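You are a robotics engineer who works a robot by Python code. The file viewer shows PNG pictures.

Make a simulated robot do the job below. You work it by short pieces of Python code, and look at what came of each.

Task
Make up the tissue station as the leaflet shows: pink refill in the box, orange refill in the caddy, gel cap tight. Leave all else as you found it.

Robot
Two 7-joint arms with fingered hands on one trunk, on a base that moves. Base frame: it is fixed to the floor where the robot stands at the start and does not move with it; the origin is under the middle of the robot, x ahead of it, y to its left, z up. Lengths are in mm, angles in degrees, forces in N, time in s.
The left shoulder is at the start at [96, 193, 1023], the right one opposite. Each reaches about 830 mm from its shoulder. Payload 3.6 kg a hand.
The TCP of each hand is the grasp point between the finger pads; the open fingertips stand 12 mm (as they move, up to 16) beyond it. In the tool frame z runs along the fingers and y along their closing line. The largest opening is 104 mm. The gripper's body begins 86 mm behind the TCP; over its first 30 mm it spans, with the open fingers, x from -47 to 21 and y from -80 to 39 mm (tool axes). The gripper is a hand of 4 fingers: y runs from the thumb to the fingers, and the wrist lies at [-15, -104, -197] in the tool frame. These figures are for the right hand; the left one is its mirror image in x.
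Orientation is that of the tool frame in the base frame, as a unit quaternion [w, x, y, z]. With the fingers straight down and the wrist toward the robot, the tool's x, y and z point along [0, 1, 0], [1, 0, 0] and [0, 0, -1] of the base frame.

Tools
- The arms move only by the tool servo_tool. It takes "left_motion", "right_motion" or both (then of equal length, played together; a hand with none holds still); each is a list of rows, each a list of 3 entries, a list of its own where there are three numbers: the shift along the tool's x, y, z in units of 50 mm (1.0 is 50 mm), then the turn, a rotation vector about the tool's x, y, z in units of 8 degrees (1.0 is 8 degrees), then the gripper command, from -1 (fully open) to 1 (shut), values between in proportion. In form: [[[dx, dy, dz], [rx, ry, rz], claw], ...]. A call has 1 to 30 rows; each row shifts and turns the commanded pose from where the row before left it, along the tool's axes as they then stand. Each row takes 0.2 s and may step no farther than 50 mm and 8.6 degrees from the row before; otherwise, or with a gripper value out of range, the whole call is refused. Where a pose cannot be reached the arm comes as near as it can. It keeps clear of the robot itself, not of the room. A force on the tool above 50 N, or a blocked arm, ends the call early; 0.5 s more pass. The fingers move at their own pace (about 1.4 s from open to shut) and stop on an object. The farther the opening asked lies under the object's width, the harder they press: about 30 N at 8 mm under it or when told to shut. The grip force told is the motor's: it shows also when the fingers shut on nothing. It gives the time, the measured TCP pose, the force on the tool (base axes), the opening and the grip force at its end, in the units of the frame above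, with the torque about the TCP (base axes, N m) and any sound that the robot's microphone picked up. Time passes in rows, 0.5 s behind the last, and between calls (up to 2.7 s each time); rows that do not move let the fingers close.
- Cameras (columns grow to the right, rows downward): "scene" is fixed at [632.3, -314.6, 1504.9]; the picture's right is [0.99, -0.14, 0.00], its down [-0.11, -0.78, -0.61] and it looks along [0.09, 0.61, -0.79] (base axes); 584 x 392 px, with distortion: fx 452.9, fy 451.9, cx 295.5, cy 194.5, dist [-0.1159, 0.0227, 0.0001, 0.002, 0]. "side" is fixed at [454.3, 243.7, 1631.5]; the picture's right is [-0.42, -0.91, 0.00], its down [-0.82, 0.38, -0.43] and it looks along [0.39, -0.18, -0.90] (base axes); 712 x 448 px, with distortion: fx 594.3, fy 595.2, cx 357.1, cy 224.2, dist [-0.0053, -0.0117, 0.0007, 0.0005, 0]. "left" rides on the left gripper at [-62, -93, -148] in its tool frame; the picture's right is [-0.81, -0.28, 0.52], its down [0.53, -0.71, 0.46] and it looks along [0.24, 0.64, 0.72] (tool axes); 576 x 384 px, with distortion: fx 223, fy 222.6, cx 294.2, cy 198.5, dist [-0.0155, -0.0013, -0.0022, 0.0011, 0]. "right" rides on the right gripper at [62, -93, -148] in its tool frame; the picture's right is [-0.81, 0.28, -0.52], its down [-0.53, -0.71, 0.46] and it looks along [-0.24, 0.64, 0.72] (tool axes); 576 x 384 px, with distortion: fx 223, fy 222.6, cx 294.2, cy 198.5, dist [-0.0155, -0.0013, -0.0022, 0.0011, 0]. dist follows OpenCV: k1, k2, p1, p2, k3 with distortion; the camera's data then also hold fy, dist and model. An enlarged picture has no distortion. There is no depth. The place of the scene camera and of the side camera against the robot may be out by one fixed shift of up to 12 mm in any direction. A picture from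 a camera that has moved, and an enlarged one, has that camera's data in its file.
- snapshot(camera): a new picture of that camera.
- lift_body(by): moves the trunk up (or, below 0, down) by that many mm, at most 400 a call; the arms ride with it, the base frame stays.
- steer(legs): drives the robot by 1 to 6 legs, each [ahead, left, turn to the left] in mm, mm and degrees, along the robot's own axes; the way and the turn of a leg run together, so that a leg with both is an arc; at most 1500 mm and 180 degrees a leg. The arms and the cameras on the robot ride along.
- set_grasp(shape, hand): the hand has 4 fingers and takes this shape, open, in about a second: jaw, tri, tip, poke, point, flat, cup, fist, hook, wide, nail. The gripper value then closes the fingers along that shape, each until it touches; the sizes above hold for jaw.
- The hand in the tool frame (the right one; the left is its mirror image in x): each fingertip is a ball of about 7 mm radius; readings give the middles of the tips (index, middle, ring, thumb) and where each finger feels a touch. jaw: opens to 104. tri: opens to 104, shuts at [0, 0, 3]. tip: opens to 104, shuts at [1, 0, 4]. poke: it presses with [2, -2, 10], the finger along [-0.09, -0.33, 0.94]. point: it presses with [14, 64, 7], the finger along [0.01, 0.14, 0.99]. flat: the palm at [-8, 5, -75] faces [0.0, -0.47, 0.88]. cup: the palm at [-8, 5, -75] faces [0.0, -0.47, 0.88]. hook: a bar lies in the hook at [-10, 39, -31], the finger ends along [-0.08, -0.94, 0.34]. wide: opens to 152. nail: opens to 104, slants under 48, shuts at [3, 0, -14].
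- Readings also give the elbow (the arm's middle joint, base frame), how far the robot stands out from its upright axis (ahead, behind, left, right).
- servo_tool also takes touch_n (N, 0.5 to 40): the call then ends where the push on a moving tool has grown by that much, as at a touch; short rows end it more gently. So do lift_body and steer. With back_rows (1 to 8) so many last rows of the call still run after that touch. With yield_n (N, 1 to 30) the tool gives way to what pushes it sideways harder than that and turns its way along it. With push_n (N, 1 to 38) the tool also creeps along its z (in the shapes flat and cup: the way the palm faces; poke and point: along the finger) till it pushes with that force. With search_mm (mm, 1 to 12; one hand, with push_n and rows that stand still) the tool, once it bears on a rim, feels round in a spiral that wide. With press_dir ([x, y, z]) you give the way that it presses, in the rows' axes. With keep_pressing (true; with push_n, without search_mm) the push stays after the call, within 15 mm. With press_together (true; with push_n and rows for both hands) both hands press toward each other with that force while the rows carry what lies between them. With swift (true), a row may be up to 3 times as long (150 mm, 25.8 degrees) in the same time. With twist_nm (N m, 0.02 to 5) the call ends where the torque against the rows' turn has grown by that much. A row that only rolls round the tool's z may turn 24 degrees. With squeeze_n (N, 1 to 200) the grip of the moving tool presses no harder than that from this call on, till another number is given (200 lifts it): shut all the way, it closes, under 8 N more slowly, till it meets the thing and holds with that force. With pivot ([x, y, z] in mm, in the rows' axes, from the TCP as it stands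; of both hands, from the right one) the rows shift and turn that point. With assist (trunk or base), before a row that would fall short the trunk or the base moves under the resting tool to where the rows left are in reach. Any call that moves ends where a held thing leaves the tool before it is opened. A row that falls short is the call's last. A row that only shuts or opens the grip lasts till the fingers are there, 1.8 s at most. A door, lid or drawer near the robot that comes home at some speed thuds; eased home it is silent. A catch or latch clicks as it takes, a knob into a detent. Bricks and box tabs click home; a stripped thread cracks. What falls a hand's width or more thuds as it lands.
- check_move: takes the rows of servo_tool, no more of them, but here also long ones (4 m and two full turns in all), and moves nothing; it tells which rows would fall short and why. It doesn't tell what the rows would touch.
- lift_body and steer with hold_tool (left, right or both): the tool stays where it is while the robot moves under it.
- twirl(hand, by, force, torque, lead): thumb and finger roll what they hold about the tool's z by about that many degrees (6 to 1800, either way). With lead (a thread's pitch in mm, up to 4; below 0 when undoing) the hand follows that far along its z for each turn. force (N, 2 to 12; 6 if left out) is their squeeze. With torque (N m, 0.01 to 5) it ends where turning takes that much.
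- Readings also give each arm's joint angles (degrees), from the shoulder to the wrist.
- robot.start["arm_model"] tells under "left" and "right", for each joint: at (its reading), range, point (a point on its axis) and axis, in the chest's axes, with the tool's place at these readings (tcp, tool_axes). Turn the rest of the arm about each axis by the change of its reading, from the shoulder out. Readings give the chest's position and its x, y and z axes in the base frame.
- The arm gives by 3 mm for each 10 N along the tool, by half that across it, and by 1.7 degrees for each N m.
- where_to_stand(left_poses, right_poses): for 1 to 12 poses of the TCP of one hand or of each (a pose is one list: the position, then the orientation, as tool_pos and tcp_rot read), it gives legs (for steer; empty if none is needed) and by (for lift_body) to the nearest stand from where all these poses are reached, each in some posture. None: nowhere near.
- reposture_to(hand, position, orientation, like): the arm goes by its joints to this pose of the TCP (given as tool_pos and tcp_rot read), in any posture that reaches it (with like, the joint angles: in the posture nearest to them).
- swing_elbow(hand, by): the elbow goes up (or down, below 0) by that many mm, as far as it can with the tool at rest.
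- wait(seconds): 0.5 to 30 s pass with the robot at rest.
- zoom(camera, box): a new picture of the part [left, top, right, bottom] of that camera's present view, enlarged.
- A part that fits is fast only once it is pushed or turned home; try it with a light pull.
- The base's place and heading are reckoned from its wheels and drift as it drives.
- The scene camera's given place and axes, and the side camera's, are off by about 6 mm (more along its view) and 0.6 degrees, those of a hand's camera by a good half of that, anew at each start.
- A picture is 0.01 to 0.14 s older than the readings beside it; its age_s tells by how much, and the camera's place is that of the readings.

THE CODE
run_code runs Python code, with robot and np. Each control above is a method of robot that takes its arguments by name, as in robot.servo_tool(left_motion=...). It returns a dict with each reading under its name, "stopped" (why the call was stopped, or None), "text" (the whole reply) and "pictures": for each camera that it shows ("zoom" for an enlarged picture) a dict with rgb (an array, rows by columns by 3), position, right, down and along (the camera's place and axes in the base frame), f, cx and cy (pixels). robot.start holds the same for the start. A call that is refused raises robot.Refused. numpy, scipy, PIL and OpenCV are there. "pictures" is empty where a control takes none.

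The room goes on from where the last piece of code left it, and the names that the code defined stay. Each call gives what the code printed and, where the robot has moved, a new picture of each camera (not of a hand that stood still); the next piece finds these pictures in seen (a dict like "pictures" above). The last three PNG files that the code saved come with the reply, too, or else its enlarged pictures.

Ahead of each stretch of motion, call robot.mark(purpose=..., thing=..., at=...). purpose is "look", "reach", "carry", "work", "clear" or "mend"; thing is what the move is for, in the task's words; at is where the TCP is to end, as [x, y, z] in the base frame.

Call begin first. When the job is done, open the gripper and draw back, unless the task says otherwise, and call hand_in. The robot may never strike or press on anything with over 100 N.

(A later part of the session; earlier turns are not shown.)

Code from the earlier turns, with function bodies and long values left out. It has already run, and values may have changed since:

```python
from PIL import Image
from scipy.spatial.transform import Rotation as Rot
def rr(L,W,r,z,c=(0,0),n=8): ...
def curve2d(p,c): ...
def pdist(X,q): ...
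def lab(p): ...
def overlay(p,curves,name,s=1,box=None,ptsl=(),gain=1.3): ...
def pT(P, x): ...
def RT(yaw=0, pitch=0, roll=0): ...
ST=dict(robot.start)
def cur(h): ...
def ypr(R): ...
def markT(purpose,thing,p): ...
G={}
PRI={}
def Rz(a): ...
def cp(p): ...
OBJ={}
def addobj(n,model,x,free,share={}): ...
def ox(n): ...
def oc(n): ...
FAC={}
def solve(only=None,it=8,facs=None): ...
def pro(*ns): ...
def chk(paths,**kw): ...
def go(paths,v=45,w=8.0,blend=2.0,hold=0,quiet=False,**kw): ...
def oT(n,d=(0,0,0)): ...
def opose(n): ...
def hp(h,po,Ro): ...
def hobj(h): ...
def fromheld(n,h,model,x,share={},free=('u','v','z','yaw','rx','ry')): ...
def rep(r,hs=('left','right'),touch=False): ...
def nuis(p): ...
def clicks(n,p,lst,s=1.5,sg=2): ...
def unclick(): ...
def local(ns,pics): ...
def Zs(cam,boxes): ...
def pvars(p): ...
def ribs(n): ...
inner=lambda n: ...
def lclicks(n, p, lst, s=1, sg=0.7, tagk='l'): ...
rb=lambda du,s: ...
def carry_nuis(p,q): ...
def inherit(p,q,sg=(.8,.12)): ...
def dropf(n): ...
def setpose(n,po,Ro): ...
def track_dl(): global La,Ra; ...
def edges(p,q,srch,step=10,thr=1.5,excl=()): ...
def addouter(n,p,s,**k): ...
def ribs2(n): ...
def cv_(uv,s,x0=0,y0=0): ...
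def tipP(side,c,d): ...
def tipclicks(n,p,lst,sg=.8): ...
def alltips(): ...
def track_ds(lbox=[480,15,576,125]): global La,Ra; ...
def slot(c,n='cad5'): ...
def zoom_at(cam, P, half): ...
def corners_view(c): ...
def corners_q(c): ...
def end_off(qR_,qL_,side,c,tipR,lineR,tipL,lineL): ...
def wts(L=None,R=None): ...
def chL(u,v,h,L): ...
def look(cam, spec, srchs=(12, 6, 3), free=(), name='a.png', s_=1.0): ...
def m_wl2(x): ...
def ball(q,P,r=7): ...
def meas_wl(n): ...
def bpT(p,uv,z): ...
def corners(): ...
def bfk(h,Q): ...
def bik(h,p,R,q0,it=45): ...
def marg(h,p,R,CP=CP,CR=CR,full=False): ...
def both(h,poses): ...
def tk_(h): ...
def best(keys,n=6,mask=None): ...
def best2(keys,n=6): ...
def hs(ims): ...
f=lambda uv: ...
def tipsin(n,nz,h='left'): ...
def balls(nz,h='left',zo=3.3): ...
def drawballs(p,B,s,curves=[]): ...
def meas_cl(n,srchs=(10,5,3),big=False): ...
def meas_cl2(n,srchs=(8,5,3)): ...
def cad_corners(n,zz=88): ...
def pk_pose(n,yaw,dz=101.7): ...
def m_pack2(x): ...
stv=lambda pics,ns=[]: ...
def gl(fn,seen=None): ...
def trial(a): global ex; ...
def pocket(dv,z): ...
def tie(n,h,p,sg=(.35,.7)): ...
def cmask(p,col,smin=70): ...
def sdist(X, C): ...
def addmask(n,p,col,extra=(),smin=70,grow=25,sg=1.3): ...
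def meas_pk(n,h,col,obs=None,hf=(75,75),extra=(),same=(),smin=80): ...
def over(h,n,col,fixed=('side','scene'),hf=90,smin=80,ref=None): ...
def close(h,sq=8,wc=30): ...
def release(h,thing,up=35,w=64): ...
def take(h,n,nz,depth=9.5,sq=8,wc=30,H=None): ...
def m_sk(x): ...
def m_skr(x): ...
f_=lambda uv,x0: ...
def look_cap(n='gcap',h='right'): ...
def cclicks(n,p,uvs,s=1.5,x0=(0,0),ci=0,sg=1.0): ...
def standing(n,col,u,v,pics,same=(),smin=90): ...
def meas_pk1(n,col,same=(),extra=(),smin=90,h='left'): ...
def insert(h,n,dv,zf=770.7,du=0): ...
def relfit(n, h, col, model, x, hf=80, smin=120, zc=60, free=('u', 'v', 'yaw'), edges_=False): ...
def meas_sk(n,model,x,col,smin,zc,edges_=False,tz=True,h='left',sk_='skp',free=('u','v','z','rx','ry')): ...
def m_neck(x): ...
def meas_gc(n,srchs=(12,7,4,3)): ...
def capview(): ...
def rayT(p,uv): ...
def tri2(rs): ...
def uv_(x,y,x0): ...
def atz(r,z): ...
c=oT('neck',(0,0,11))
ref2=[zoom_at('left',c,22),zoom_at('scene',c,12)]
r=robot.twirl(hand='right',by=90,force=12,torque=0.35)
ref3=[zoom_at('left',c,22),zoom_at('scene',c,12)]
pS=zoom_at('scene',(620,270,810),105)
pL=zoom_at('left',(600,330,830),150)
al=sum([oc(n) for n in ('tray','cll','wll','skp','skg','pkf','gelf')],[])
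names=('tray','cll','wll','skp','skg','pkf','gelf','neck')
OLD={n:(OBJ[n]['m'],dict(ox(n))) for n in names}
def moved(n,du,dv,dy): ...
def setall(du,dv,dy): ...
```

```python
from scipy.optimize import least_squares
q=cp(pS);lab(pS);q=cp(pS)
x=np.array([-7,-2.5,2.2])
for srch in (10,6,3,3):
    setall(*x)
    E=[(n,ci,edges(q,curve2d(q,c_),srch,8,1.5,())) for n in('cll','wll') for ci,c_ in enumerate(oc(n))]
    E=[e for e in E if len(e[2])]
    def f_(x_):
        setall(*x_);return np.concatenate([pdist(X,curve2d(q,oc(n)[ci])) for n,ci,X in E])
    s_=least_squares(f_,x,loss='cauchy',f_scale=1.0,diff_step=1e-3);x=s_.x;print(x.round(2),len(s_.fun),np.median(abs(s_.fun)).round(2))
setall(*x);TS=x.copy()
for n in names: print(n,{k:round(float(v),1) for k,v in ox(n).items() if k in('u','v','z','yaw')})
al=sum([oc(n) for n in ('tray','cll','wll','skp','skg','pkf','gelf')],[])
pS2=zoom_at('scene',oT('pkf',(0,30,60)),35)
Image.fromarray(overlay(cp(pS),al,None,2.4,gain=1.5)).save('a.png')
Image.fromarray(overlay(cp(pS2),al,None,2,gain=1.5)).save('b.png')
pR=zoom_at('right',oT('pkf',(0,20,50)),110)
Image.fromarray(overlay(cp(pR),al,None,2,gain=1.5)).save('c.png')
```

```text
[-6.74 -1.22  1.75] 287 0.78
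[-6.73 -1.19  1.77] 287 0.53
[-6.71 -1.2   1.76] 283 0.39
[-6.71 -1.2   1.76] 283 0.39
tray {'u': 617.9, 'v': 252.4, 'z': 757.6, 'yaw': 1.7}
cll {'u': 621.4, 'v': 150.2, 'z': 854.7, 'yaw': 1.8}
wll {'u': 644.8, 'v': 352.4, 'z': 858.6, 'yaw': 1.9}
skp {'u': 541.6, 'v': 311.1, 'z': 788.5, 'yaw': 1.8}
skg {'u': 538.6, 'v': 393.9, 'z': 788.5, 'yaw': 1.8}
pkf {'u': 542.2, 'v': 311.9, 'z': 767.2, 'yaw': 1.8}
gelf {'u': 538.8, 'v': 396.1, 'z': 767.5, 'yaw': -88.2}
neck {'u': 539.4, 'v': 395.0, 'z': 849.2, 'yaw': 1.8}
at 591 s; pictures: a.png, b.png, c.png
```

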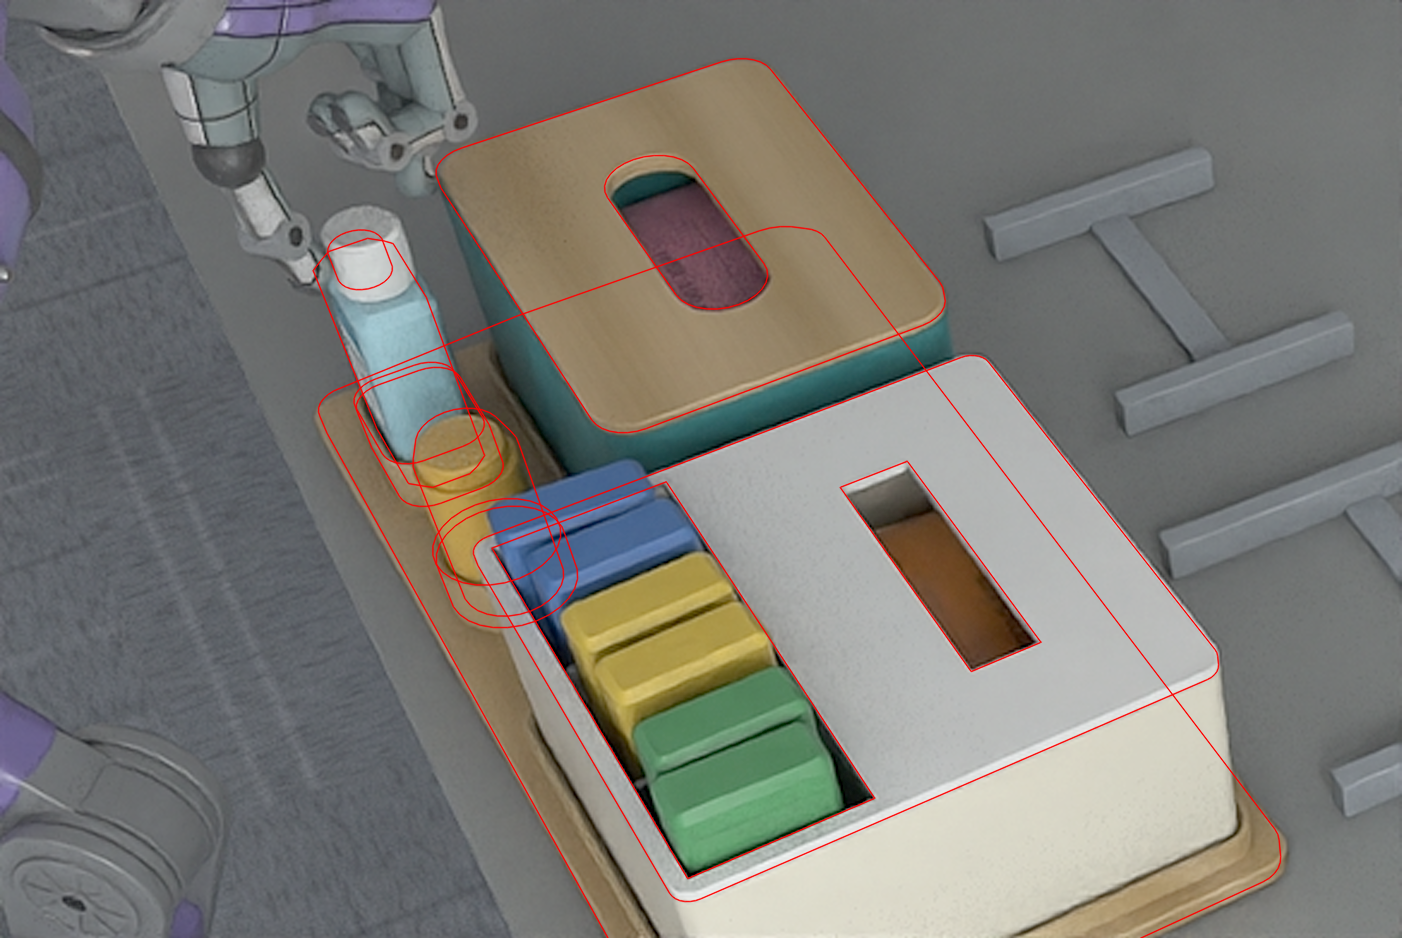

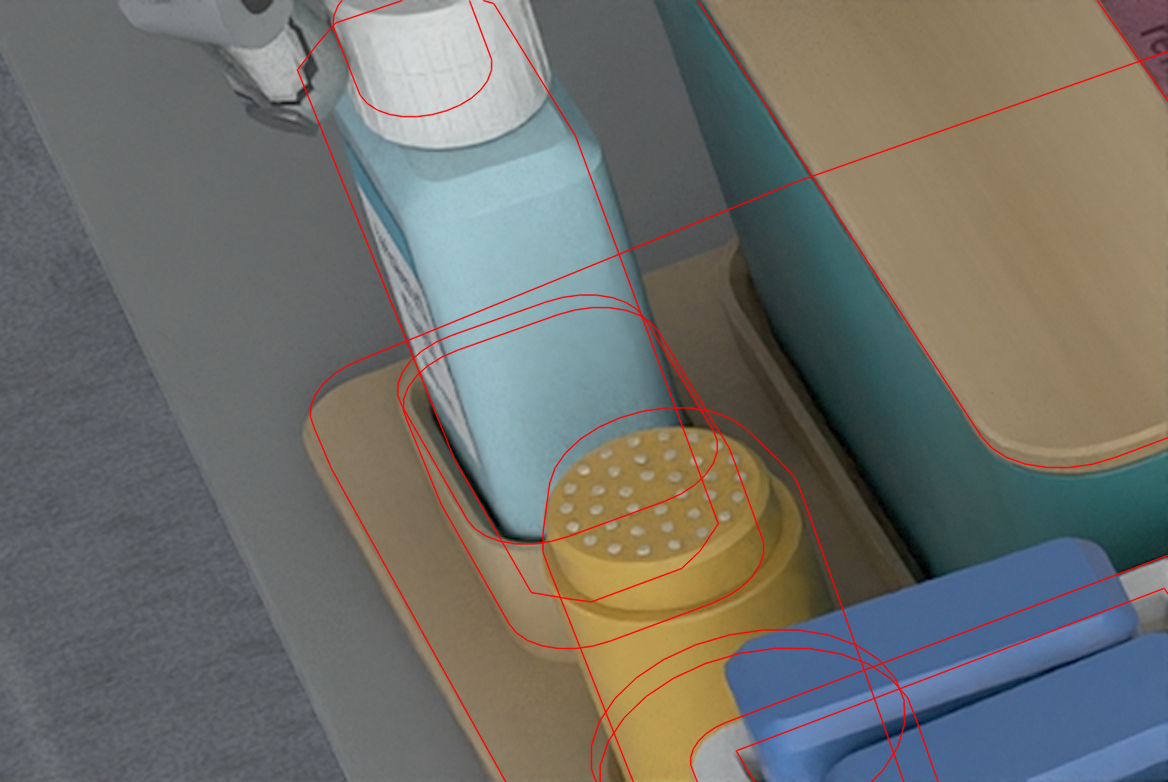

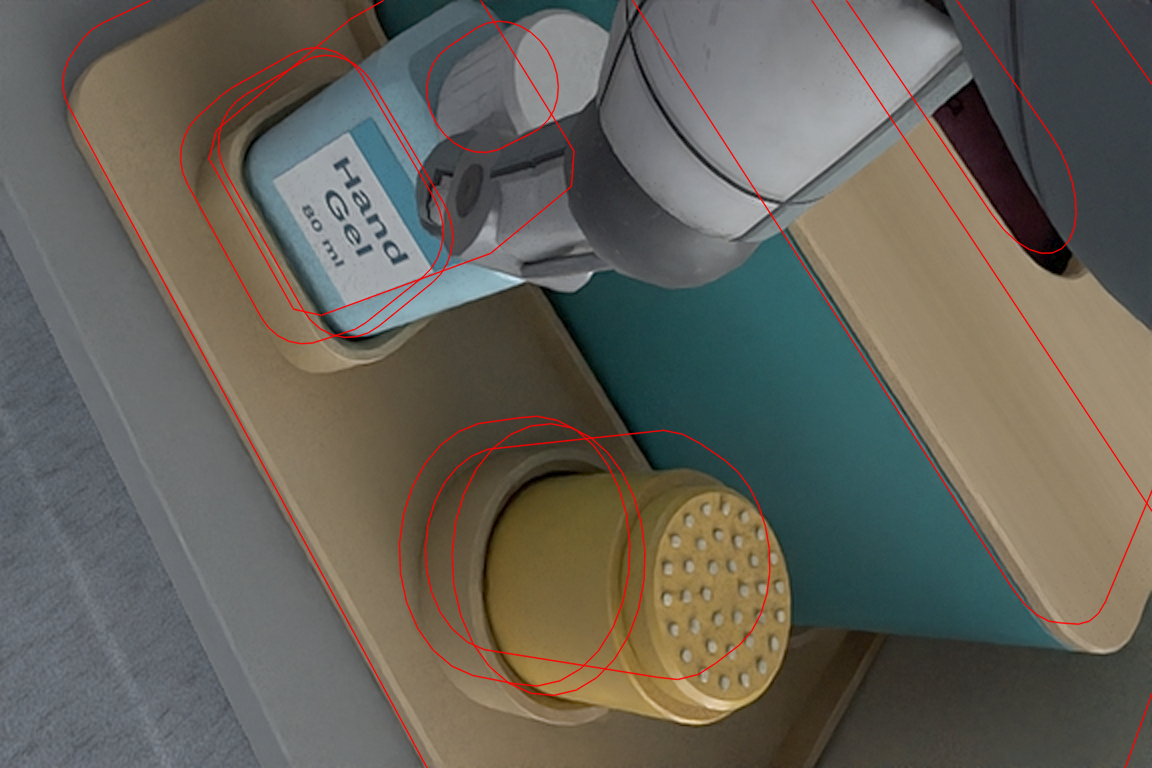

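```python
Ro=Rz(-68)
tgt=np.array([544.5,309.5,846.0])
pl=[hp('left',a,Ro) for a in ([725,548,880],[680,490,888],[560,330,888],[545,310,872],tgt)]
R0=cur('right')[1]
pr=[(np.array([541,401,912.]),R0,44,22),(np.array([480,315,912.]),RT(15),44),(np.array([432,232,850.]),RT(2),44),(np.array([424,219,818.]),RT(0),44),(np.array([420,215,805.]),RT(0),44)]
paths={'left':[(p,R,None,s_) for (p,R),s_ in zip(pl,(30,35,35,20,14))],'right':pr}
for p,R in pl: print(p.round(1),ypr(R).round(1))
print(chk(paths))
```

```text
[723.6 548.3 896.2] [-88.3  -0.1  -0.9]
[678.6 490.3 904.2] [-88.3  -0.1  -0.9]
[558.6 330.3 904.2] [-88.3  -0.1  -0.9]
[543.6 310.3 888.2] [-88.3  -0.1  -0.9]
[543.1 309.8 862.2] [-88.3  -0.1  -0.9]
16 rows; every row is in reach
left fingertips at the last pose, as now bent (base frame): [[390.0, 481.0, 858.0], [406.0, 489.0, 858.0], [411.0, 518.0, 928.0], [379.0, 525.0, 859.0]]
right fingertips at the last pose, as now bent (base frame): [[329.0, 391.0, 802.0], [320.0, 358.0, 853.0], [332.0, 347.0, 860.0], [299.0, 342.0, 803.0]]
{'stopped': None, 'text': 'every row is in reach\nleft fingertips at the last pose, as now bent (base frame): [[390.0, 481.0, 858.0], [406.0, 489.0, 858.0], [411.0, 518.0, 928.0], [379.0, 525.0, 859.0]]\nright fingertips at the last pose, as now bent (base frame): [[329.0, 391.0, 802.0], [320.0, 358.0, 853.0], [332.0, 347.0, 860.0], [299.0, 342.0, 803.0]]', 'every row is in reach': '', 'left fingertips at the last pose, as now bent (base frame)': [[390.0, 481.0, 858.0], [406.0, 489.0, 858.0], [411.0, 518.0, 928.0], [379.0, 525.0, 859.0]], 'right fingertips at the last pose, as now bent (base frame)': [[329.0, 391.0, 802.0], [320.0, 358.0, 853.0], [332.0, 347.0, 860.0], [299.0, 342.0, 803.0]], 'pictures': {}}
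at 591 s; pictures: scene, side
```

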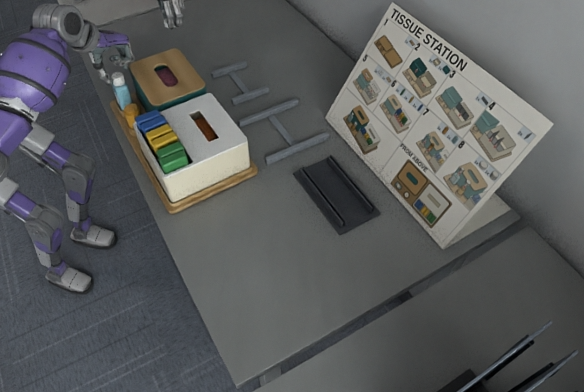

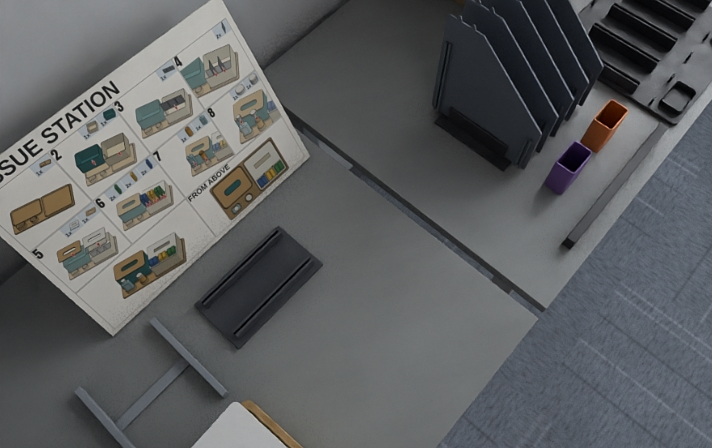

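```python
markT('carry','toothpick holder cap',pl[-1][0])
r=go(paths,v=42,hold=1)
c=oT('pkf',(0,0,76))
o=[zoom_at('left',c,50),zoom_at('scene',c,20),zoom_at('right',c,36)]
Image.fromarray(hs([overlay(cp(p),[],None,1.1,gain=1.3) for p in o])).save('a.png')
print(ST['left_fingertips'],ST['left_touch'])
```

```text
t 594.4 stopped: None
  left [542.  309.7 862.6] ypr [-87.9  -0.1  -1. ] F [-0.1 -0.4  0.5] M [-0.02  0.04 -0.04] w 26.7 g 9.8 q [111, 45, -89, 126, 56, -60, 43]
  right [420.1 213.3 803.8] ypr [34.9  0.3 -0. ] F [-0.5 -0.7  0.2] M [ 0.02 -0.01 -0.01] w 43.2 g 0.1 q [75, 57, -55, 116, 85, -63, -31]
[[-8.6, 20.4, 3.4], [9.3, 20.7, 4.8], [25.0, -3.7, -66.6], [0.3, -24.2, 2.6]] [[-7.1, 14.9, 3.4], [6.8, 15.6, 4.5], None, [-1.8, -17.7, 2.9]]
at 594 s; pictures: scene, right, left, side, a.png
```

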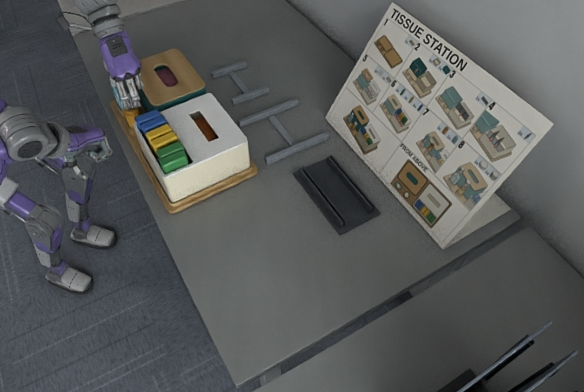

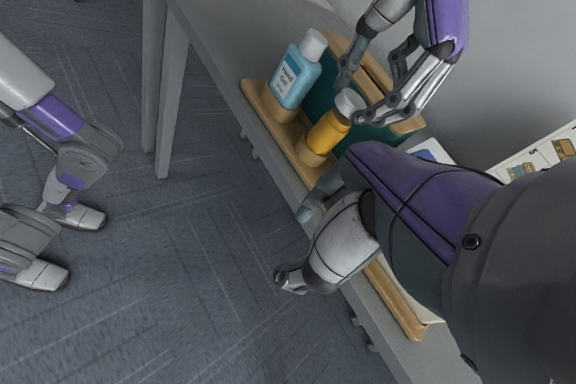

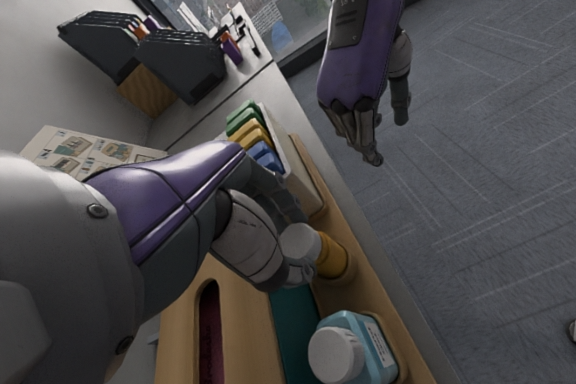

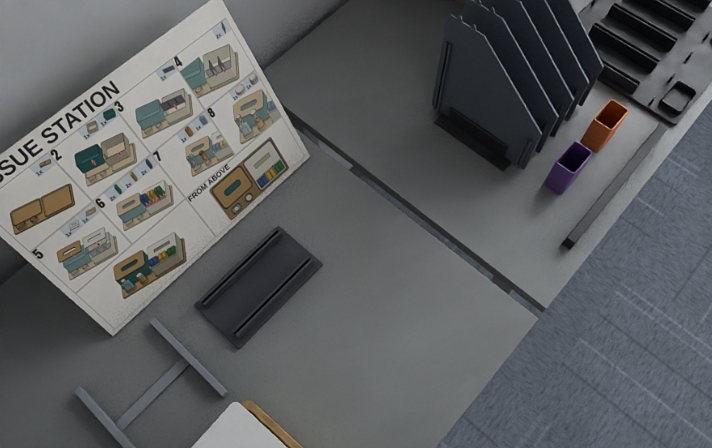

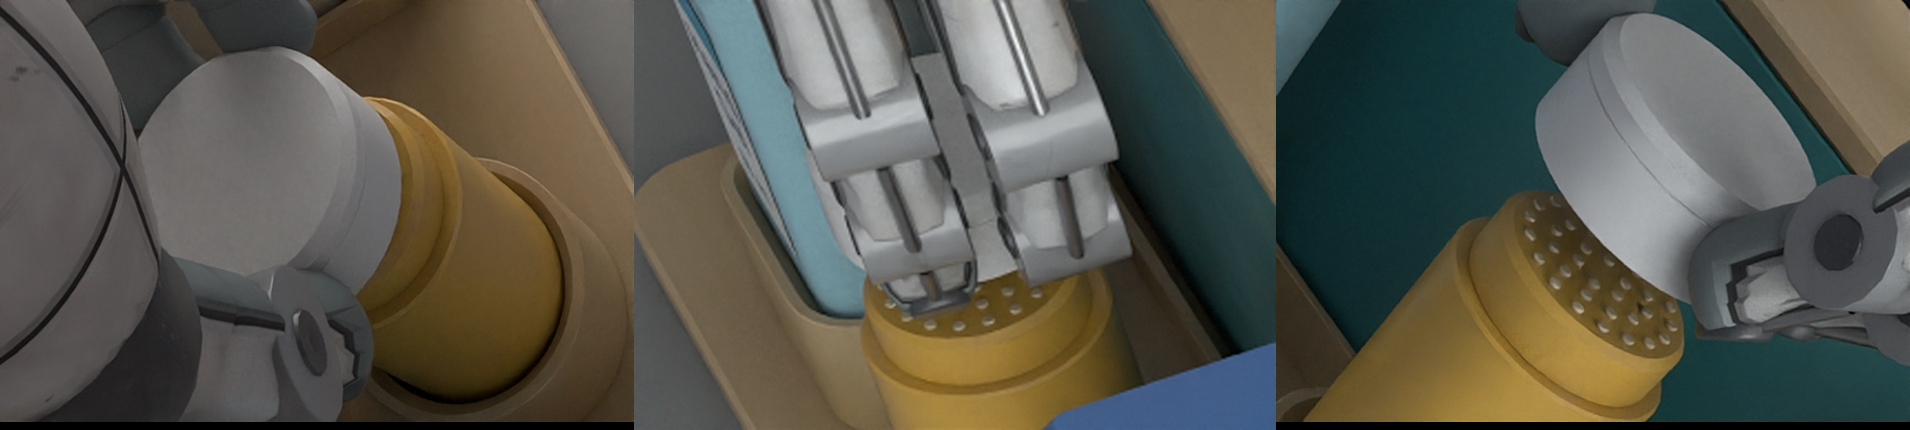

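```python
R0=np.array([[0,1,0],[1,0,0],[0,0,-1.]]);print(ypr(RT(10)))
for i,p in enumerate(o): Image.fromarray(overlay(cp(p),[],None,2,gain=1.4)).save('abc'[i]+'.png')
```

```text
[10. -0.  0.]
at 594 s; pictures: a.png, b.png, c.png
```

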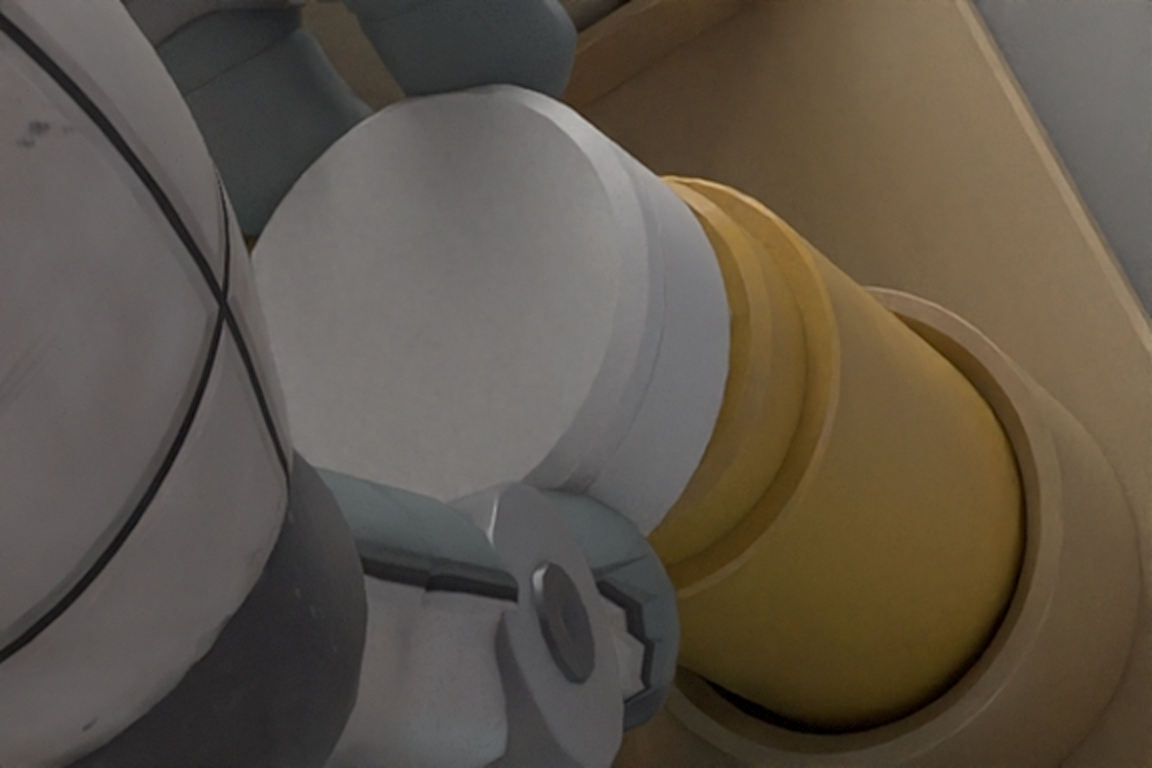

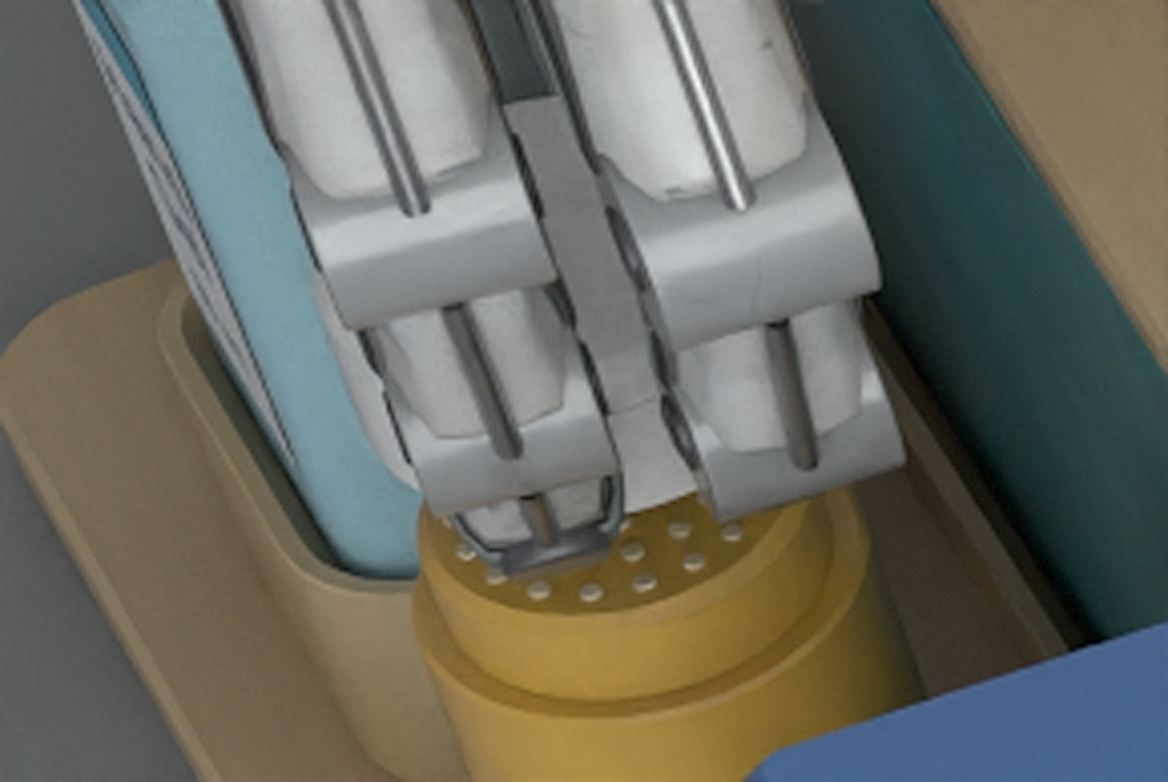

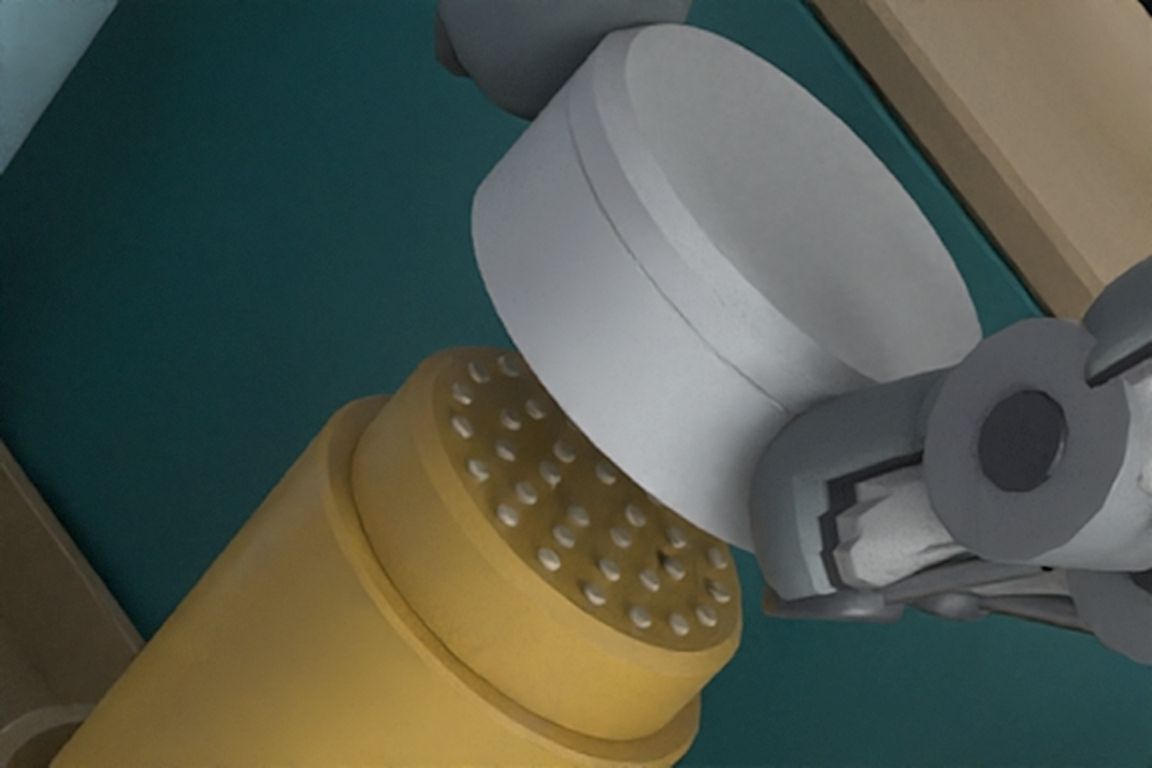

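```python
def ring(R,z): return rr(2*R,2*R,R-.01,z)
print([c_[0] if isinstance(c_,tuple) else type(c_) for c_ in oc('skp')+oc('wll')])
```

```text
['loop', 'hull', 'loop']
at 594 s; pictures: none, as the robot has not moved
```

```python
def ring(R,z): return rr(2*R,2*R,R-.01,z,n=16)
def m_cap2(x): return [('hull',pT(np.vstack([ring(x['R'],0),ring(x['R'],x['H']-x['e']),ring(x['R']-x['e'],x['H'])]),x)),('loop',pT(ring(x['R']-x['e'],x['H']),x))]
def m_hold2(x): # origin at the shoulder
    return [('hull',pT(np.vstack([ring(x['R'],-62),ring(x['R'],-x['eb']),ring(x['R']-x['eb'],0)]),x)),('loop',pT(ring(x['Rn']-x['en'],x['Hn']),x)),('loop',pT(ring(x['Rn'],0),x)),('loop',pT(ring(x['R']-x['eb'],0),x))]
fromheld('pc2','left',m_cap2,dict(R=17.7,H=14.6,e=1.5),free=('u','v','z','rx','ry','R','H','e'))
addobj('ph2',m_hold2,dict(u=542,v=310,z=829,yaw=0,rx=0,ry=0,R=18.2,eb=.7,Rn=14.7,en=1,Hn=8.1),['u','v','z','R','eb','Rn','en','Hn','rx','ry'])
PRI['ph2.rx']=(0,.5);PRI['ph2.ry']=(0,.5);PRI['pc2.R']=(17.7,.3);PRI['ph2.R']=(18.2,.3)
FAC.clear()
a_,b_,c_=o
cclicks('pc2',a_,[(560,101),(610,137),(660,177),(690,210),(715,255),(728,310),(728,360),(718,410),(700,460),(675,503),(655,530),(400,101),(360,123),(320,157),(280,200),(258,240),(450,90),(500,85)],2)
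cclicks('pc2',a_,[(580,150),(605,195),(616,250),(614,310),(598,365),(575,415),(550,455),(525,482)],2,ci=1)
cclicks('ph2',a_,[(797,310),(805,360),(799,420),(778,470),(745,515),(705,548),(670,563)],2,ci=2)
cclicks('ph2',a_,[(760,215),(795,255),(820,305),(828,360),(820,425),(797,485),(762,535),(720,570),(680,588)],2,ci=3)
cclicks('ph2',a_,[(700,179),(750,199),(800,237),(850,277),(900,320)],2)
cclicks('pc2',b_,[(320,295),(335,350),(355,405),(380,455),(410,485),(630,511),(690,496),(510,103),(555,97)],2)
cclicks('ph2',b_,[(450,567),(500,597),(560,612),(620,613),(690,597),(750,563),(790,525)],2,ci=1)
cclicks('ph2',b_,[(450,625),(490,668),(550,695),(610,701),(680,692),(750,662),(805,615),(830,565)],2,ci=2)
cclicks('ph2',b_,[(420,625),(445,668),(490,698),(550,713),(620,715),(700,698),(770,665),(830,612),(862,560)],2,ci=3)
cclicks('ph2',b_,[(440,700),(465,770),(885,600),(920,690)],2)
cclicks('pc2',c_,[(610,33),(570,78),(530,123),(490,172),(473,205),(475,255),(495,310),(530,370),(580,430),(640,487),(700,528),(745,549),(660,23),(720,37),(790,77),(860,137),(920,210),(962,280),(980,330)],2)
cclicks('pc2',c_,[(627,65),(640,120),(675,187),(730,258),(790,317),(850,365)],2,ci=1)
cclicks('ph2',c_,[(436,385),(440,440),(470,500),(520,560),(580,608),(640,640),(695,651),(730,630)],2,ci=1)
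cclicks('ph2',c_,[(353,465),(365,520),(400,585),(455,648),(520,698),(590,730),(650,738),(690,705)],2,ci=2)
cclicks('ph2',c_,[(329,465),(342,530),(385,600),(450,672),(520,724),(590,754),(650,762)],2,ci=3)
cclicks('ph2',c_,[(300,455),(220,552),(130,665),(70,738)],2)
for fs in (40,10,3):
    for F in FAC.values(): F['fs']=fs
    solve(local(['pc2','ph2'],[a_,c_]),it=10)
pro('pc2','ph2');print(nuis(a_).round(1),nuis(c_).round(1))
print({k[0]+F['p']['cam'][0]:round(float(np.sqrt((F['r']**2).mean())),1) for k,F in FAC.items()})
print('cap bottom - shoulder',(oT('pc2')-oT('ph2')).round(2))
Image.fromarray(hs([overlay(cp(p),oc('pc2')+oc('ph2'),None,1.1,gain=1.3) for p in o])).save('a.png')
```

```text
pc2 {'u': '543.2±0.2', 'v': '310.4±1.3', 'z': '847.3±1.0', 'rx': '-1.0±0.3', 'ry': '1.7±0.3', 'R': '18.1±0.1', 'H': '14.1±0.1', 'e': '1.5±0.1'} []
ph2 {'u': '540.9±0.1', 'v': '306.7±1.3', 'z': '830.0±1.1', 'R': '18.0±0.1', 'eb': '0.5±0.1', 'Rn': '15.4±0.1', 'en': '1.3±0.1', 'Hn': '7.6±0.1', 'rx': '-0.2±0.2', 'ry': '1.0±0.2'} []
[-1.  -1.1  0.3] [ 0.6  1.4 -0.3]
{'pc2_c0l': 0.8, 'pc2_c1l': 1.0, 'ph2_c2l': 0.7, 'ph2_c3l': 0.8, 'ph2_c0l': 0.4, 'pc2_c0s': 0.8, 'ph2_c1s': 2.5, 'ph2_c2s': 1.2, 'ph2_c3s': 1.2, 'ph2_c0s': 1.7, 'pc2_c0r': 0.6, 'pc2_c1r': 0.5, 'ph2_c1r': 0.7, 'ph2_c2r': 2.9, 'ph2_c3r': 1.6, 'ph2_c0r': 0.5}
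cap bottom - shoulder [ 2.38  3.62 17.29]
at 594 s; pictures: a.png
```

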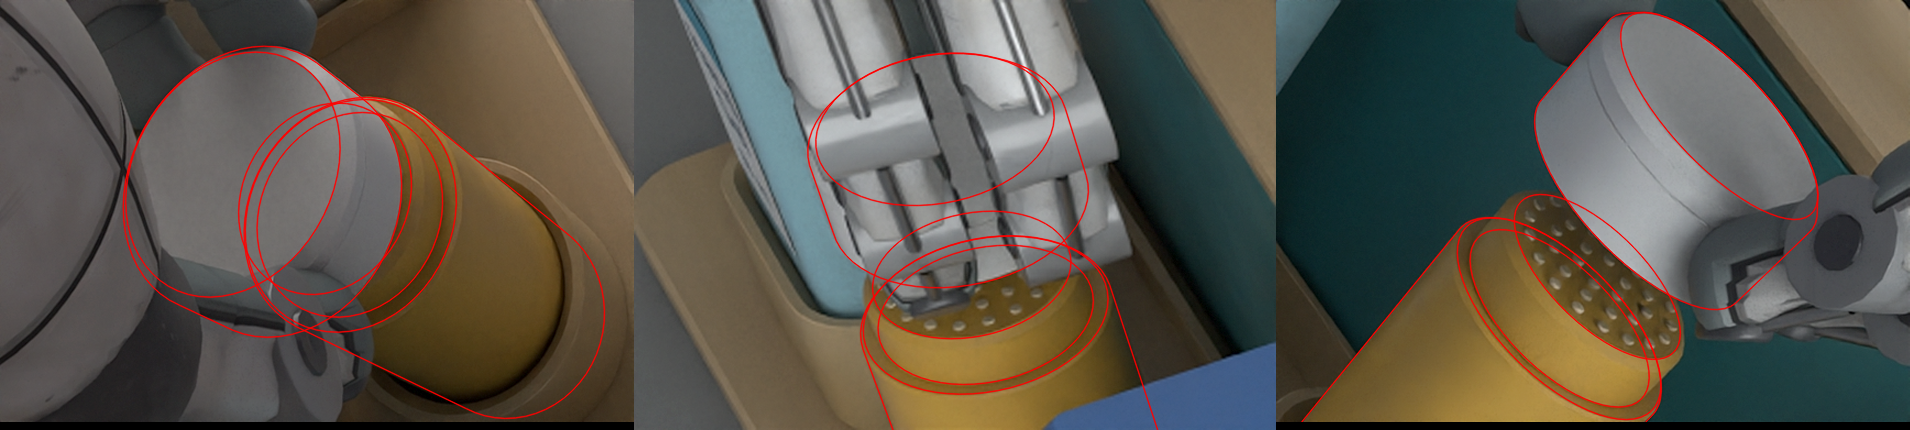

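```python
p_,R_=cur('left')
po,Ro_=hobj('left')
dR=Rot.from_rotvec(np.radians(Rz(ox('pc2')['yaw'])@np.array([0,0,0.]))).as_matrix()
Rc_=opose('pc2')[1];Rh_=opose('ph2')[1]
zc,zh=Rc_[:,2],Rh_[:,2];print(zc.round(3),zh.round(3))
zt=(zh+np.array([0,0,1.]))/2;zt/=np.linalg.norm(zt)
dR=Rot.from_rotvec(np.cross(zc,zt)).as_matrix();print(np.degrees(np.cross(zc,zt)).round(2))
d=oT('ph2',(0,0,7.6+2.2))-oT('pc2');print(d.round(2))
pn,Rn_=hp('left',po+d,dR@Ro_)
markT('carry','toothpick holder cap',pn)
r=go({'left':[(pn,Rn_,None)]},v=4,blend=1,hold=1)
print('asked',pn.round(1),ypr(Rn_).round(1))
c=oT('ph2',(0,0,10))
o=[zoom_at('left',c,50),zoom_at('scene',c,20),zoom_at('right',c,36)]
for i,p in enumerate(o): Image.fromarray(overlay(cp(p),[],None,2,gain=1.4)).save('abc'[i]+'.png')
```

```text
[ 0.027 -0.02   0.999] [0.017 0.003 1.   ]
[-1.26 -1.08  0.01]
[-2.38 -3.62 -7.49]
t 595.5 stopped: None
  left [542.2 306.5 854. ] ypr [-88.    1.6   0.8] F [-0.6  0.8 -0.6] M [-0.01 -0.01  0.  ] w 26.7 g 10.2 q [109, 44, -90, 126, 51, -59, 45]
asked [539.3 306.5 855.1] [-87.9   1.5   0.8]
at 596 s; pictures: scene, left, side, a.png, b.png, c.png
```

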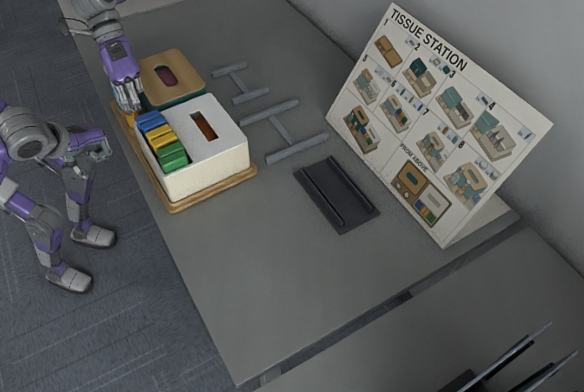

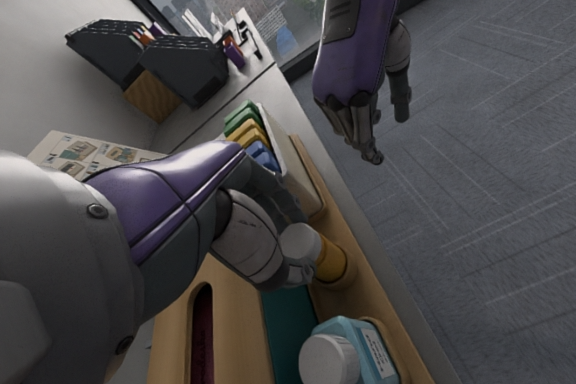

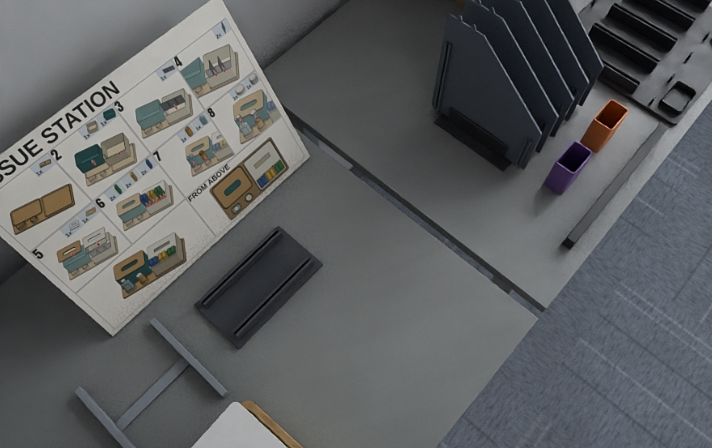

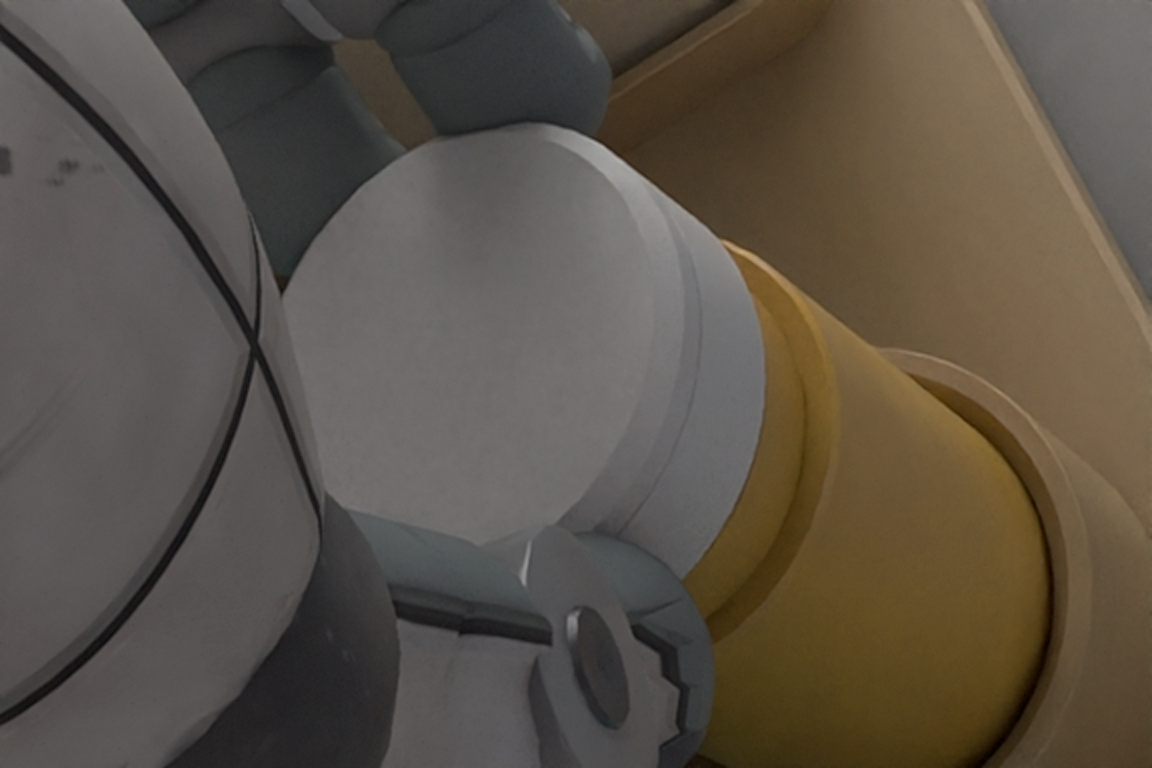

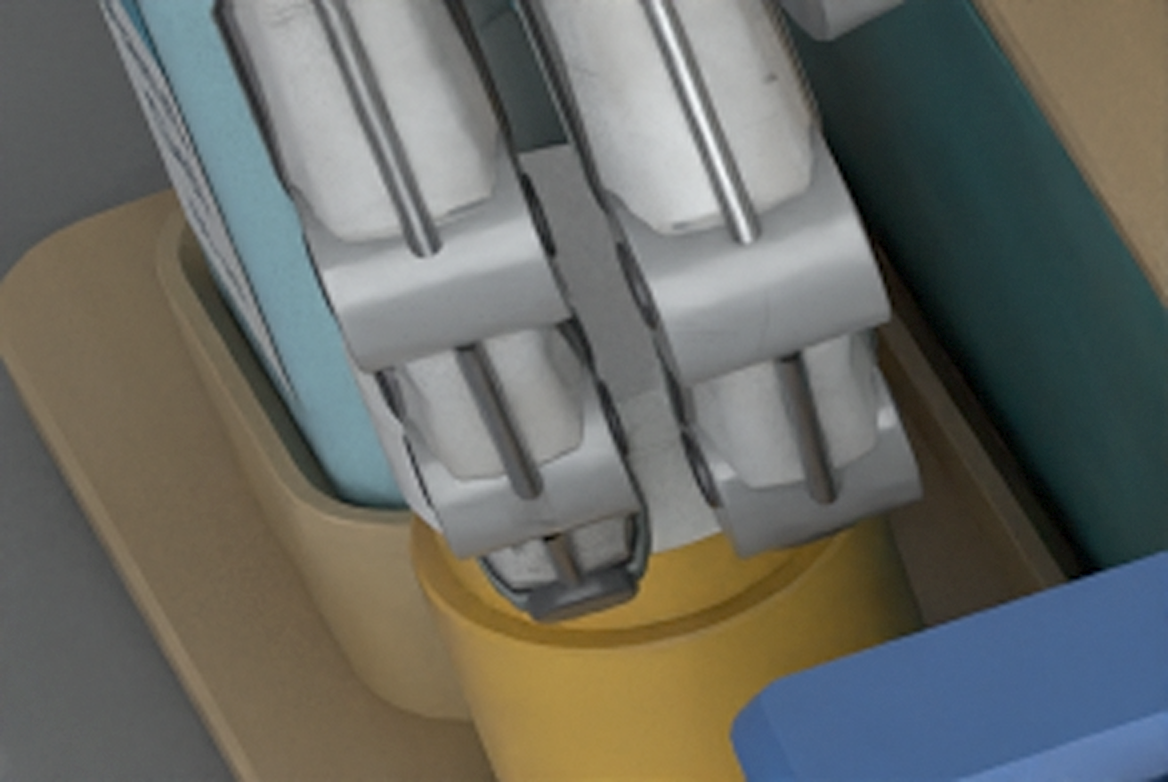

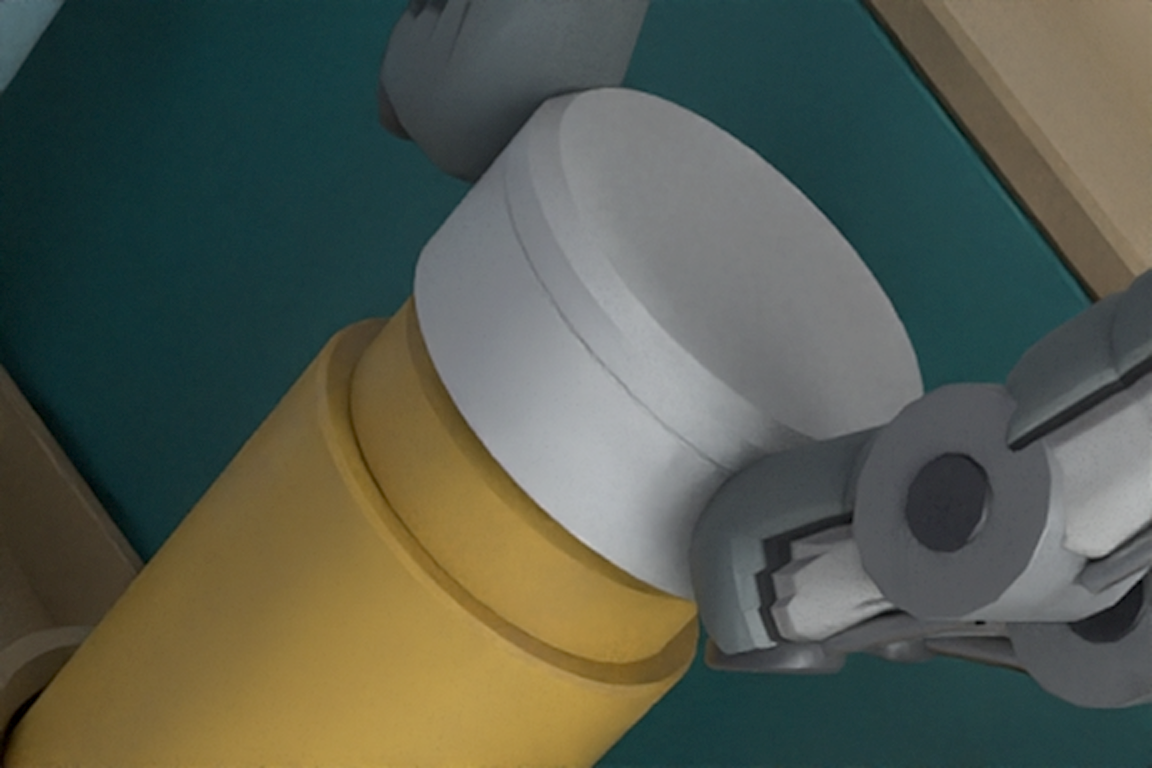

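```python
FAC1=dict(FAC);a1,c1=a_,c_
xc=ox('pc2');xh=ox('ph2')
fromheld('pc3','left',m_cap2,{k:xc[k] for k in('R','H','e')},free=('u','v','z','rx','ry'))
a_,b_,c_=o
c_['pid']=c1['pid']
cclicks('pc3',a_,[(540,123),(590,138),(640,174),(690,213),(725,245),(752,295),(765,360),(760,430),(740,490),(712,545),(688,576),(440,137),(395,160),(350,198),(310,245),(285,290),(490,127)],2)
cclicks('pc3',a_,[(600,172),(635,220),(652,280),(652,345),(637,405),(612,457),(585,497),(560,520)],2,ci=1)
cclicks('ph2',a_,[(795,360),(804,410),(798,480),(775,545),(740,592),(708,617)],2,ci=2)
cclicks('ph2',a_,[(790,300),(817,350),(829,410),(824,480),(803,540),(770,592),(730,632)],2,ci=3)
cclicks('ph2',a_,[(745,251),(800,290),(850,330),(900,371)],2)
cclicks('pc3',b_,[(365,400),(385,460),(410,505),(438,530),(655,553),(715,534),(525,152),(565,145)],2)
cclicks('ph2',b_,[(440,545),(470,590),(560,629),(620,631),(690,617),(750,590)],2,ci=2)
cclicks('ph2',b_,[(418,550),(440,595),(490,630),(550,645),(620,646),(700,629),(770,596),(830,543)],2,ci=3)
cclicks('ph2',b_,[(440,632),(470,710),(495,770),(890,545),(918,620)],2)
cclicks('pc3',c_,[(545,103),(510,142),(470,190),(430,241),(415,275),(418,320),(440,380),(480,440),(530,497),(590,548),(650,585),(690,600),(610,87),(670,102),(740,143),(810,205),(870,278),(908,345),(922,390)],2)
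cclicks('pc3',c_,[(560,130),(575,190),(612,258),(665,322),(730,382),(800,430)],2,ci=1)
cclicks('ph2',c_,[(350,395),(362,450),(398,515),(452,578),(517,628),(588,659),(640,662),(680,635)],2,ci=2)
cclicks('ph2',c_,[(326,390),(339,458),(382,528),(447,600),(517,652),(587,682),(647,686),(688,660)],2,ci=3)
cclicks('ph2',c_,[(300,382),(220,478),(130,590),(60,675),(660,698),(600,757)],2)
c_['pid']=9100;pvars(c_);inherit(c_,c1,(1.5,.2))
for k in list(FAC):
    if FAC[k]['p'] is c_: FAC[k]['v']=pvars(c_)+list(OBJ[k[0][:3]]['var'].values())
for fs in (40,10,3):
    for F in FAC.values(): F['fs']=fs
    solve(local(['pc3'],[a_,c_]),it=10)
solve(local(['pc3','pc2','ph2'],[a_,c_,a1,c1]),it=10)
pro('pc3','ph2');print(nuis(a_).round(1),nuis(c_).round(1))
print({k[0]+F['p']['cam'][0]:round(float(np.sqrt((F['r']**2).mean())),1) for k,F in FAC.items() if k not in FAC1})
print('cap bottom - neck top',(oT('pc3')-oT('ph2',(0,0,7.6))).round(2),opose('pc3')[1][:,2].round(3),opose('ph2')[1][:,2].round(3))
Image.fromarray(hs([overlay(cp(p),oc('pc3')+oc('ph2'),None,1.1,gain=1.3) for p in o])).save('a.png')
```

```text
pc3 {'u': '541.9±0.1', 'v': '306.6±0.8', 'z': '839.0±0.7', 'rx': '-1.0±0.2', 'ry': '0.1±0.2'} []
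ph2 {'u': '540.9±0.1', 'v': '307.2±0.8', 'z': '829.6±0.7', 'R': '17.9±0.0', 'eb': '0.4±0.1', 'Rn': '15.4±0.1', 'en': '1.3±0.1', 'Hn': '7.6±0.1', 'rx': '-0.2±0.2', 'ry': '0.7±0.1'} []
[-0.7 -1.3  1. ] [ 0.7  1.8 -0.2]
{'pc3_c0l': 0.7, 'pc3_c1l': 0.6, 'ph2_c2l': 0.7, 'ph2_c3l': 0.4, 'ph2_c0l': 0.6, 'pc3_c0s': 0.3, 'ph2_c2s': 1.0, 'ph2_c3s': 0.6, 'ph2_c0s': 0.9, 'pc3_c0r': 0.6, 'pc3_c1r': 0.7, 'ph2_c2r': 1.8, 'ph2_c3r': 1.5, 'ph2_c0r': 0.4}
cap bottom - neck top [ 1.   -0.6   1.78] [0.017 0.005 1.   ] [0.013 0.003 1.   ]
at 596 s; pictures: a.png
```

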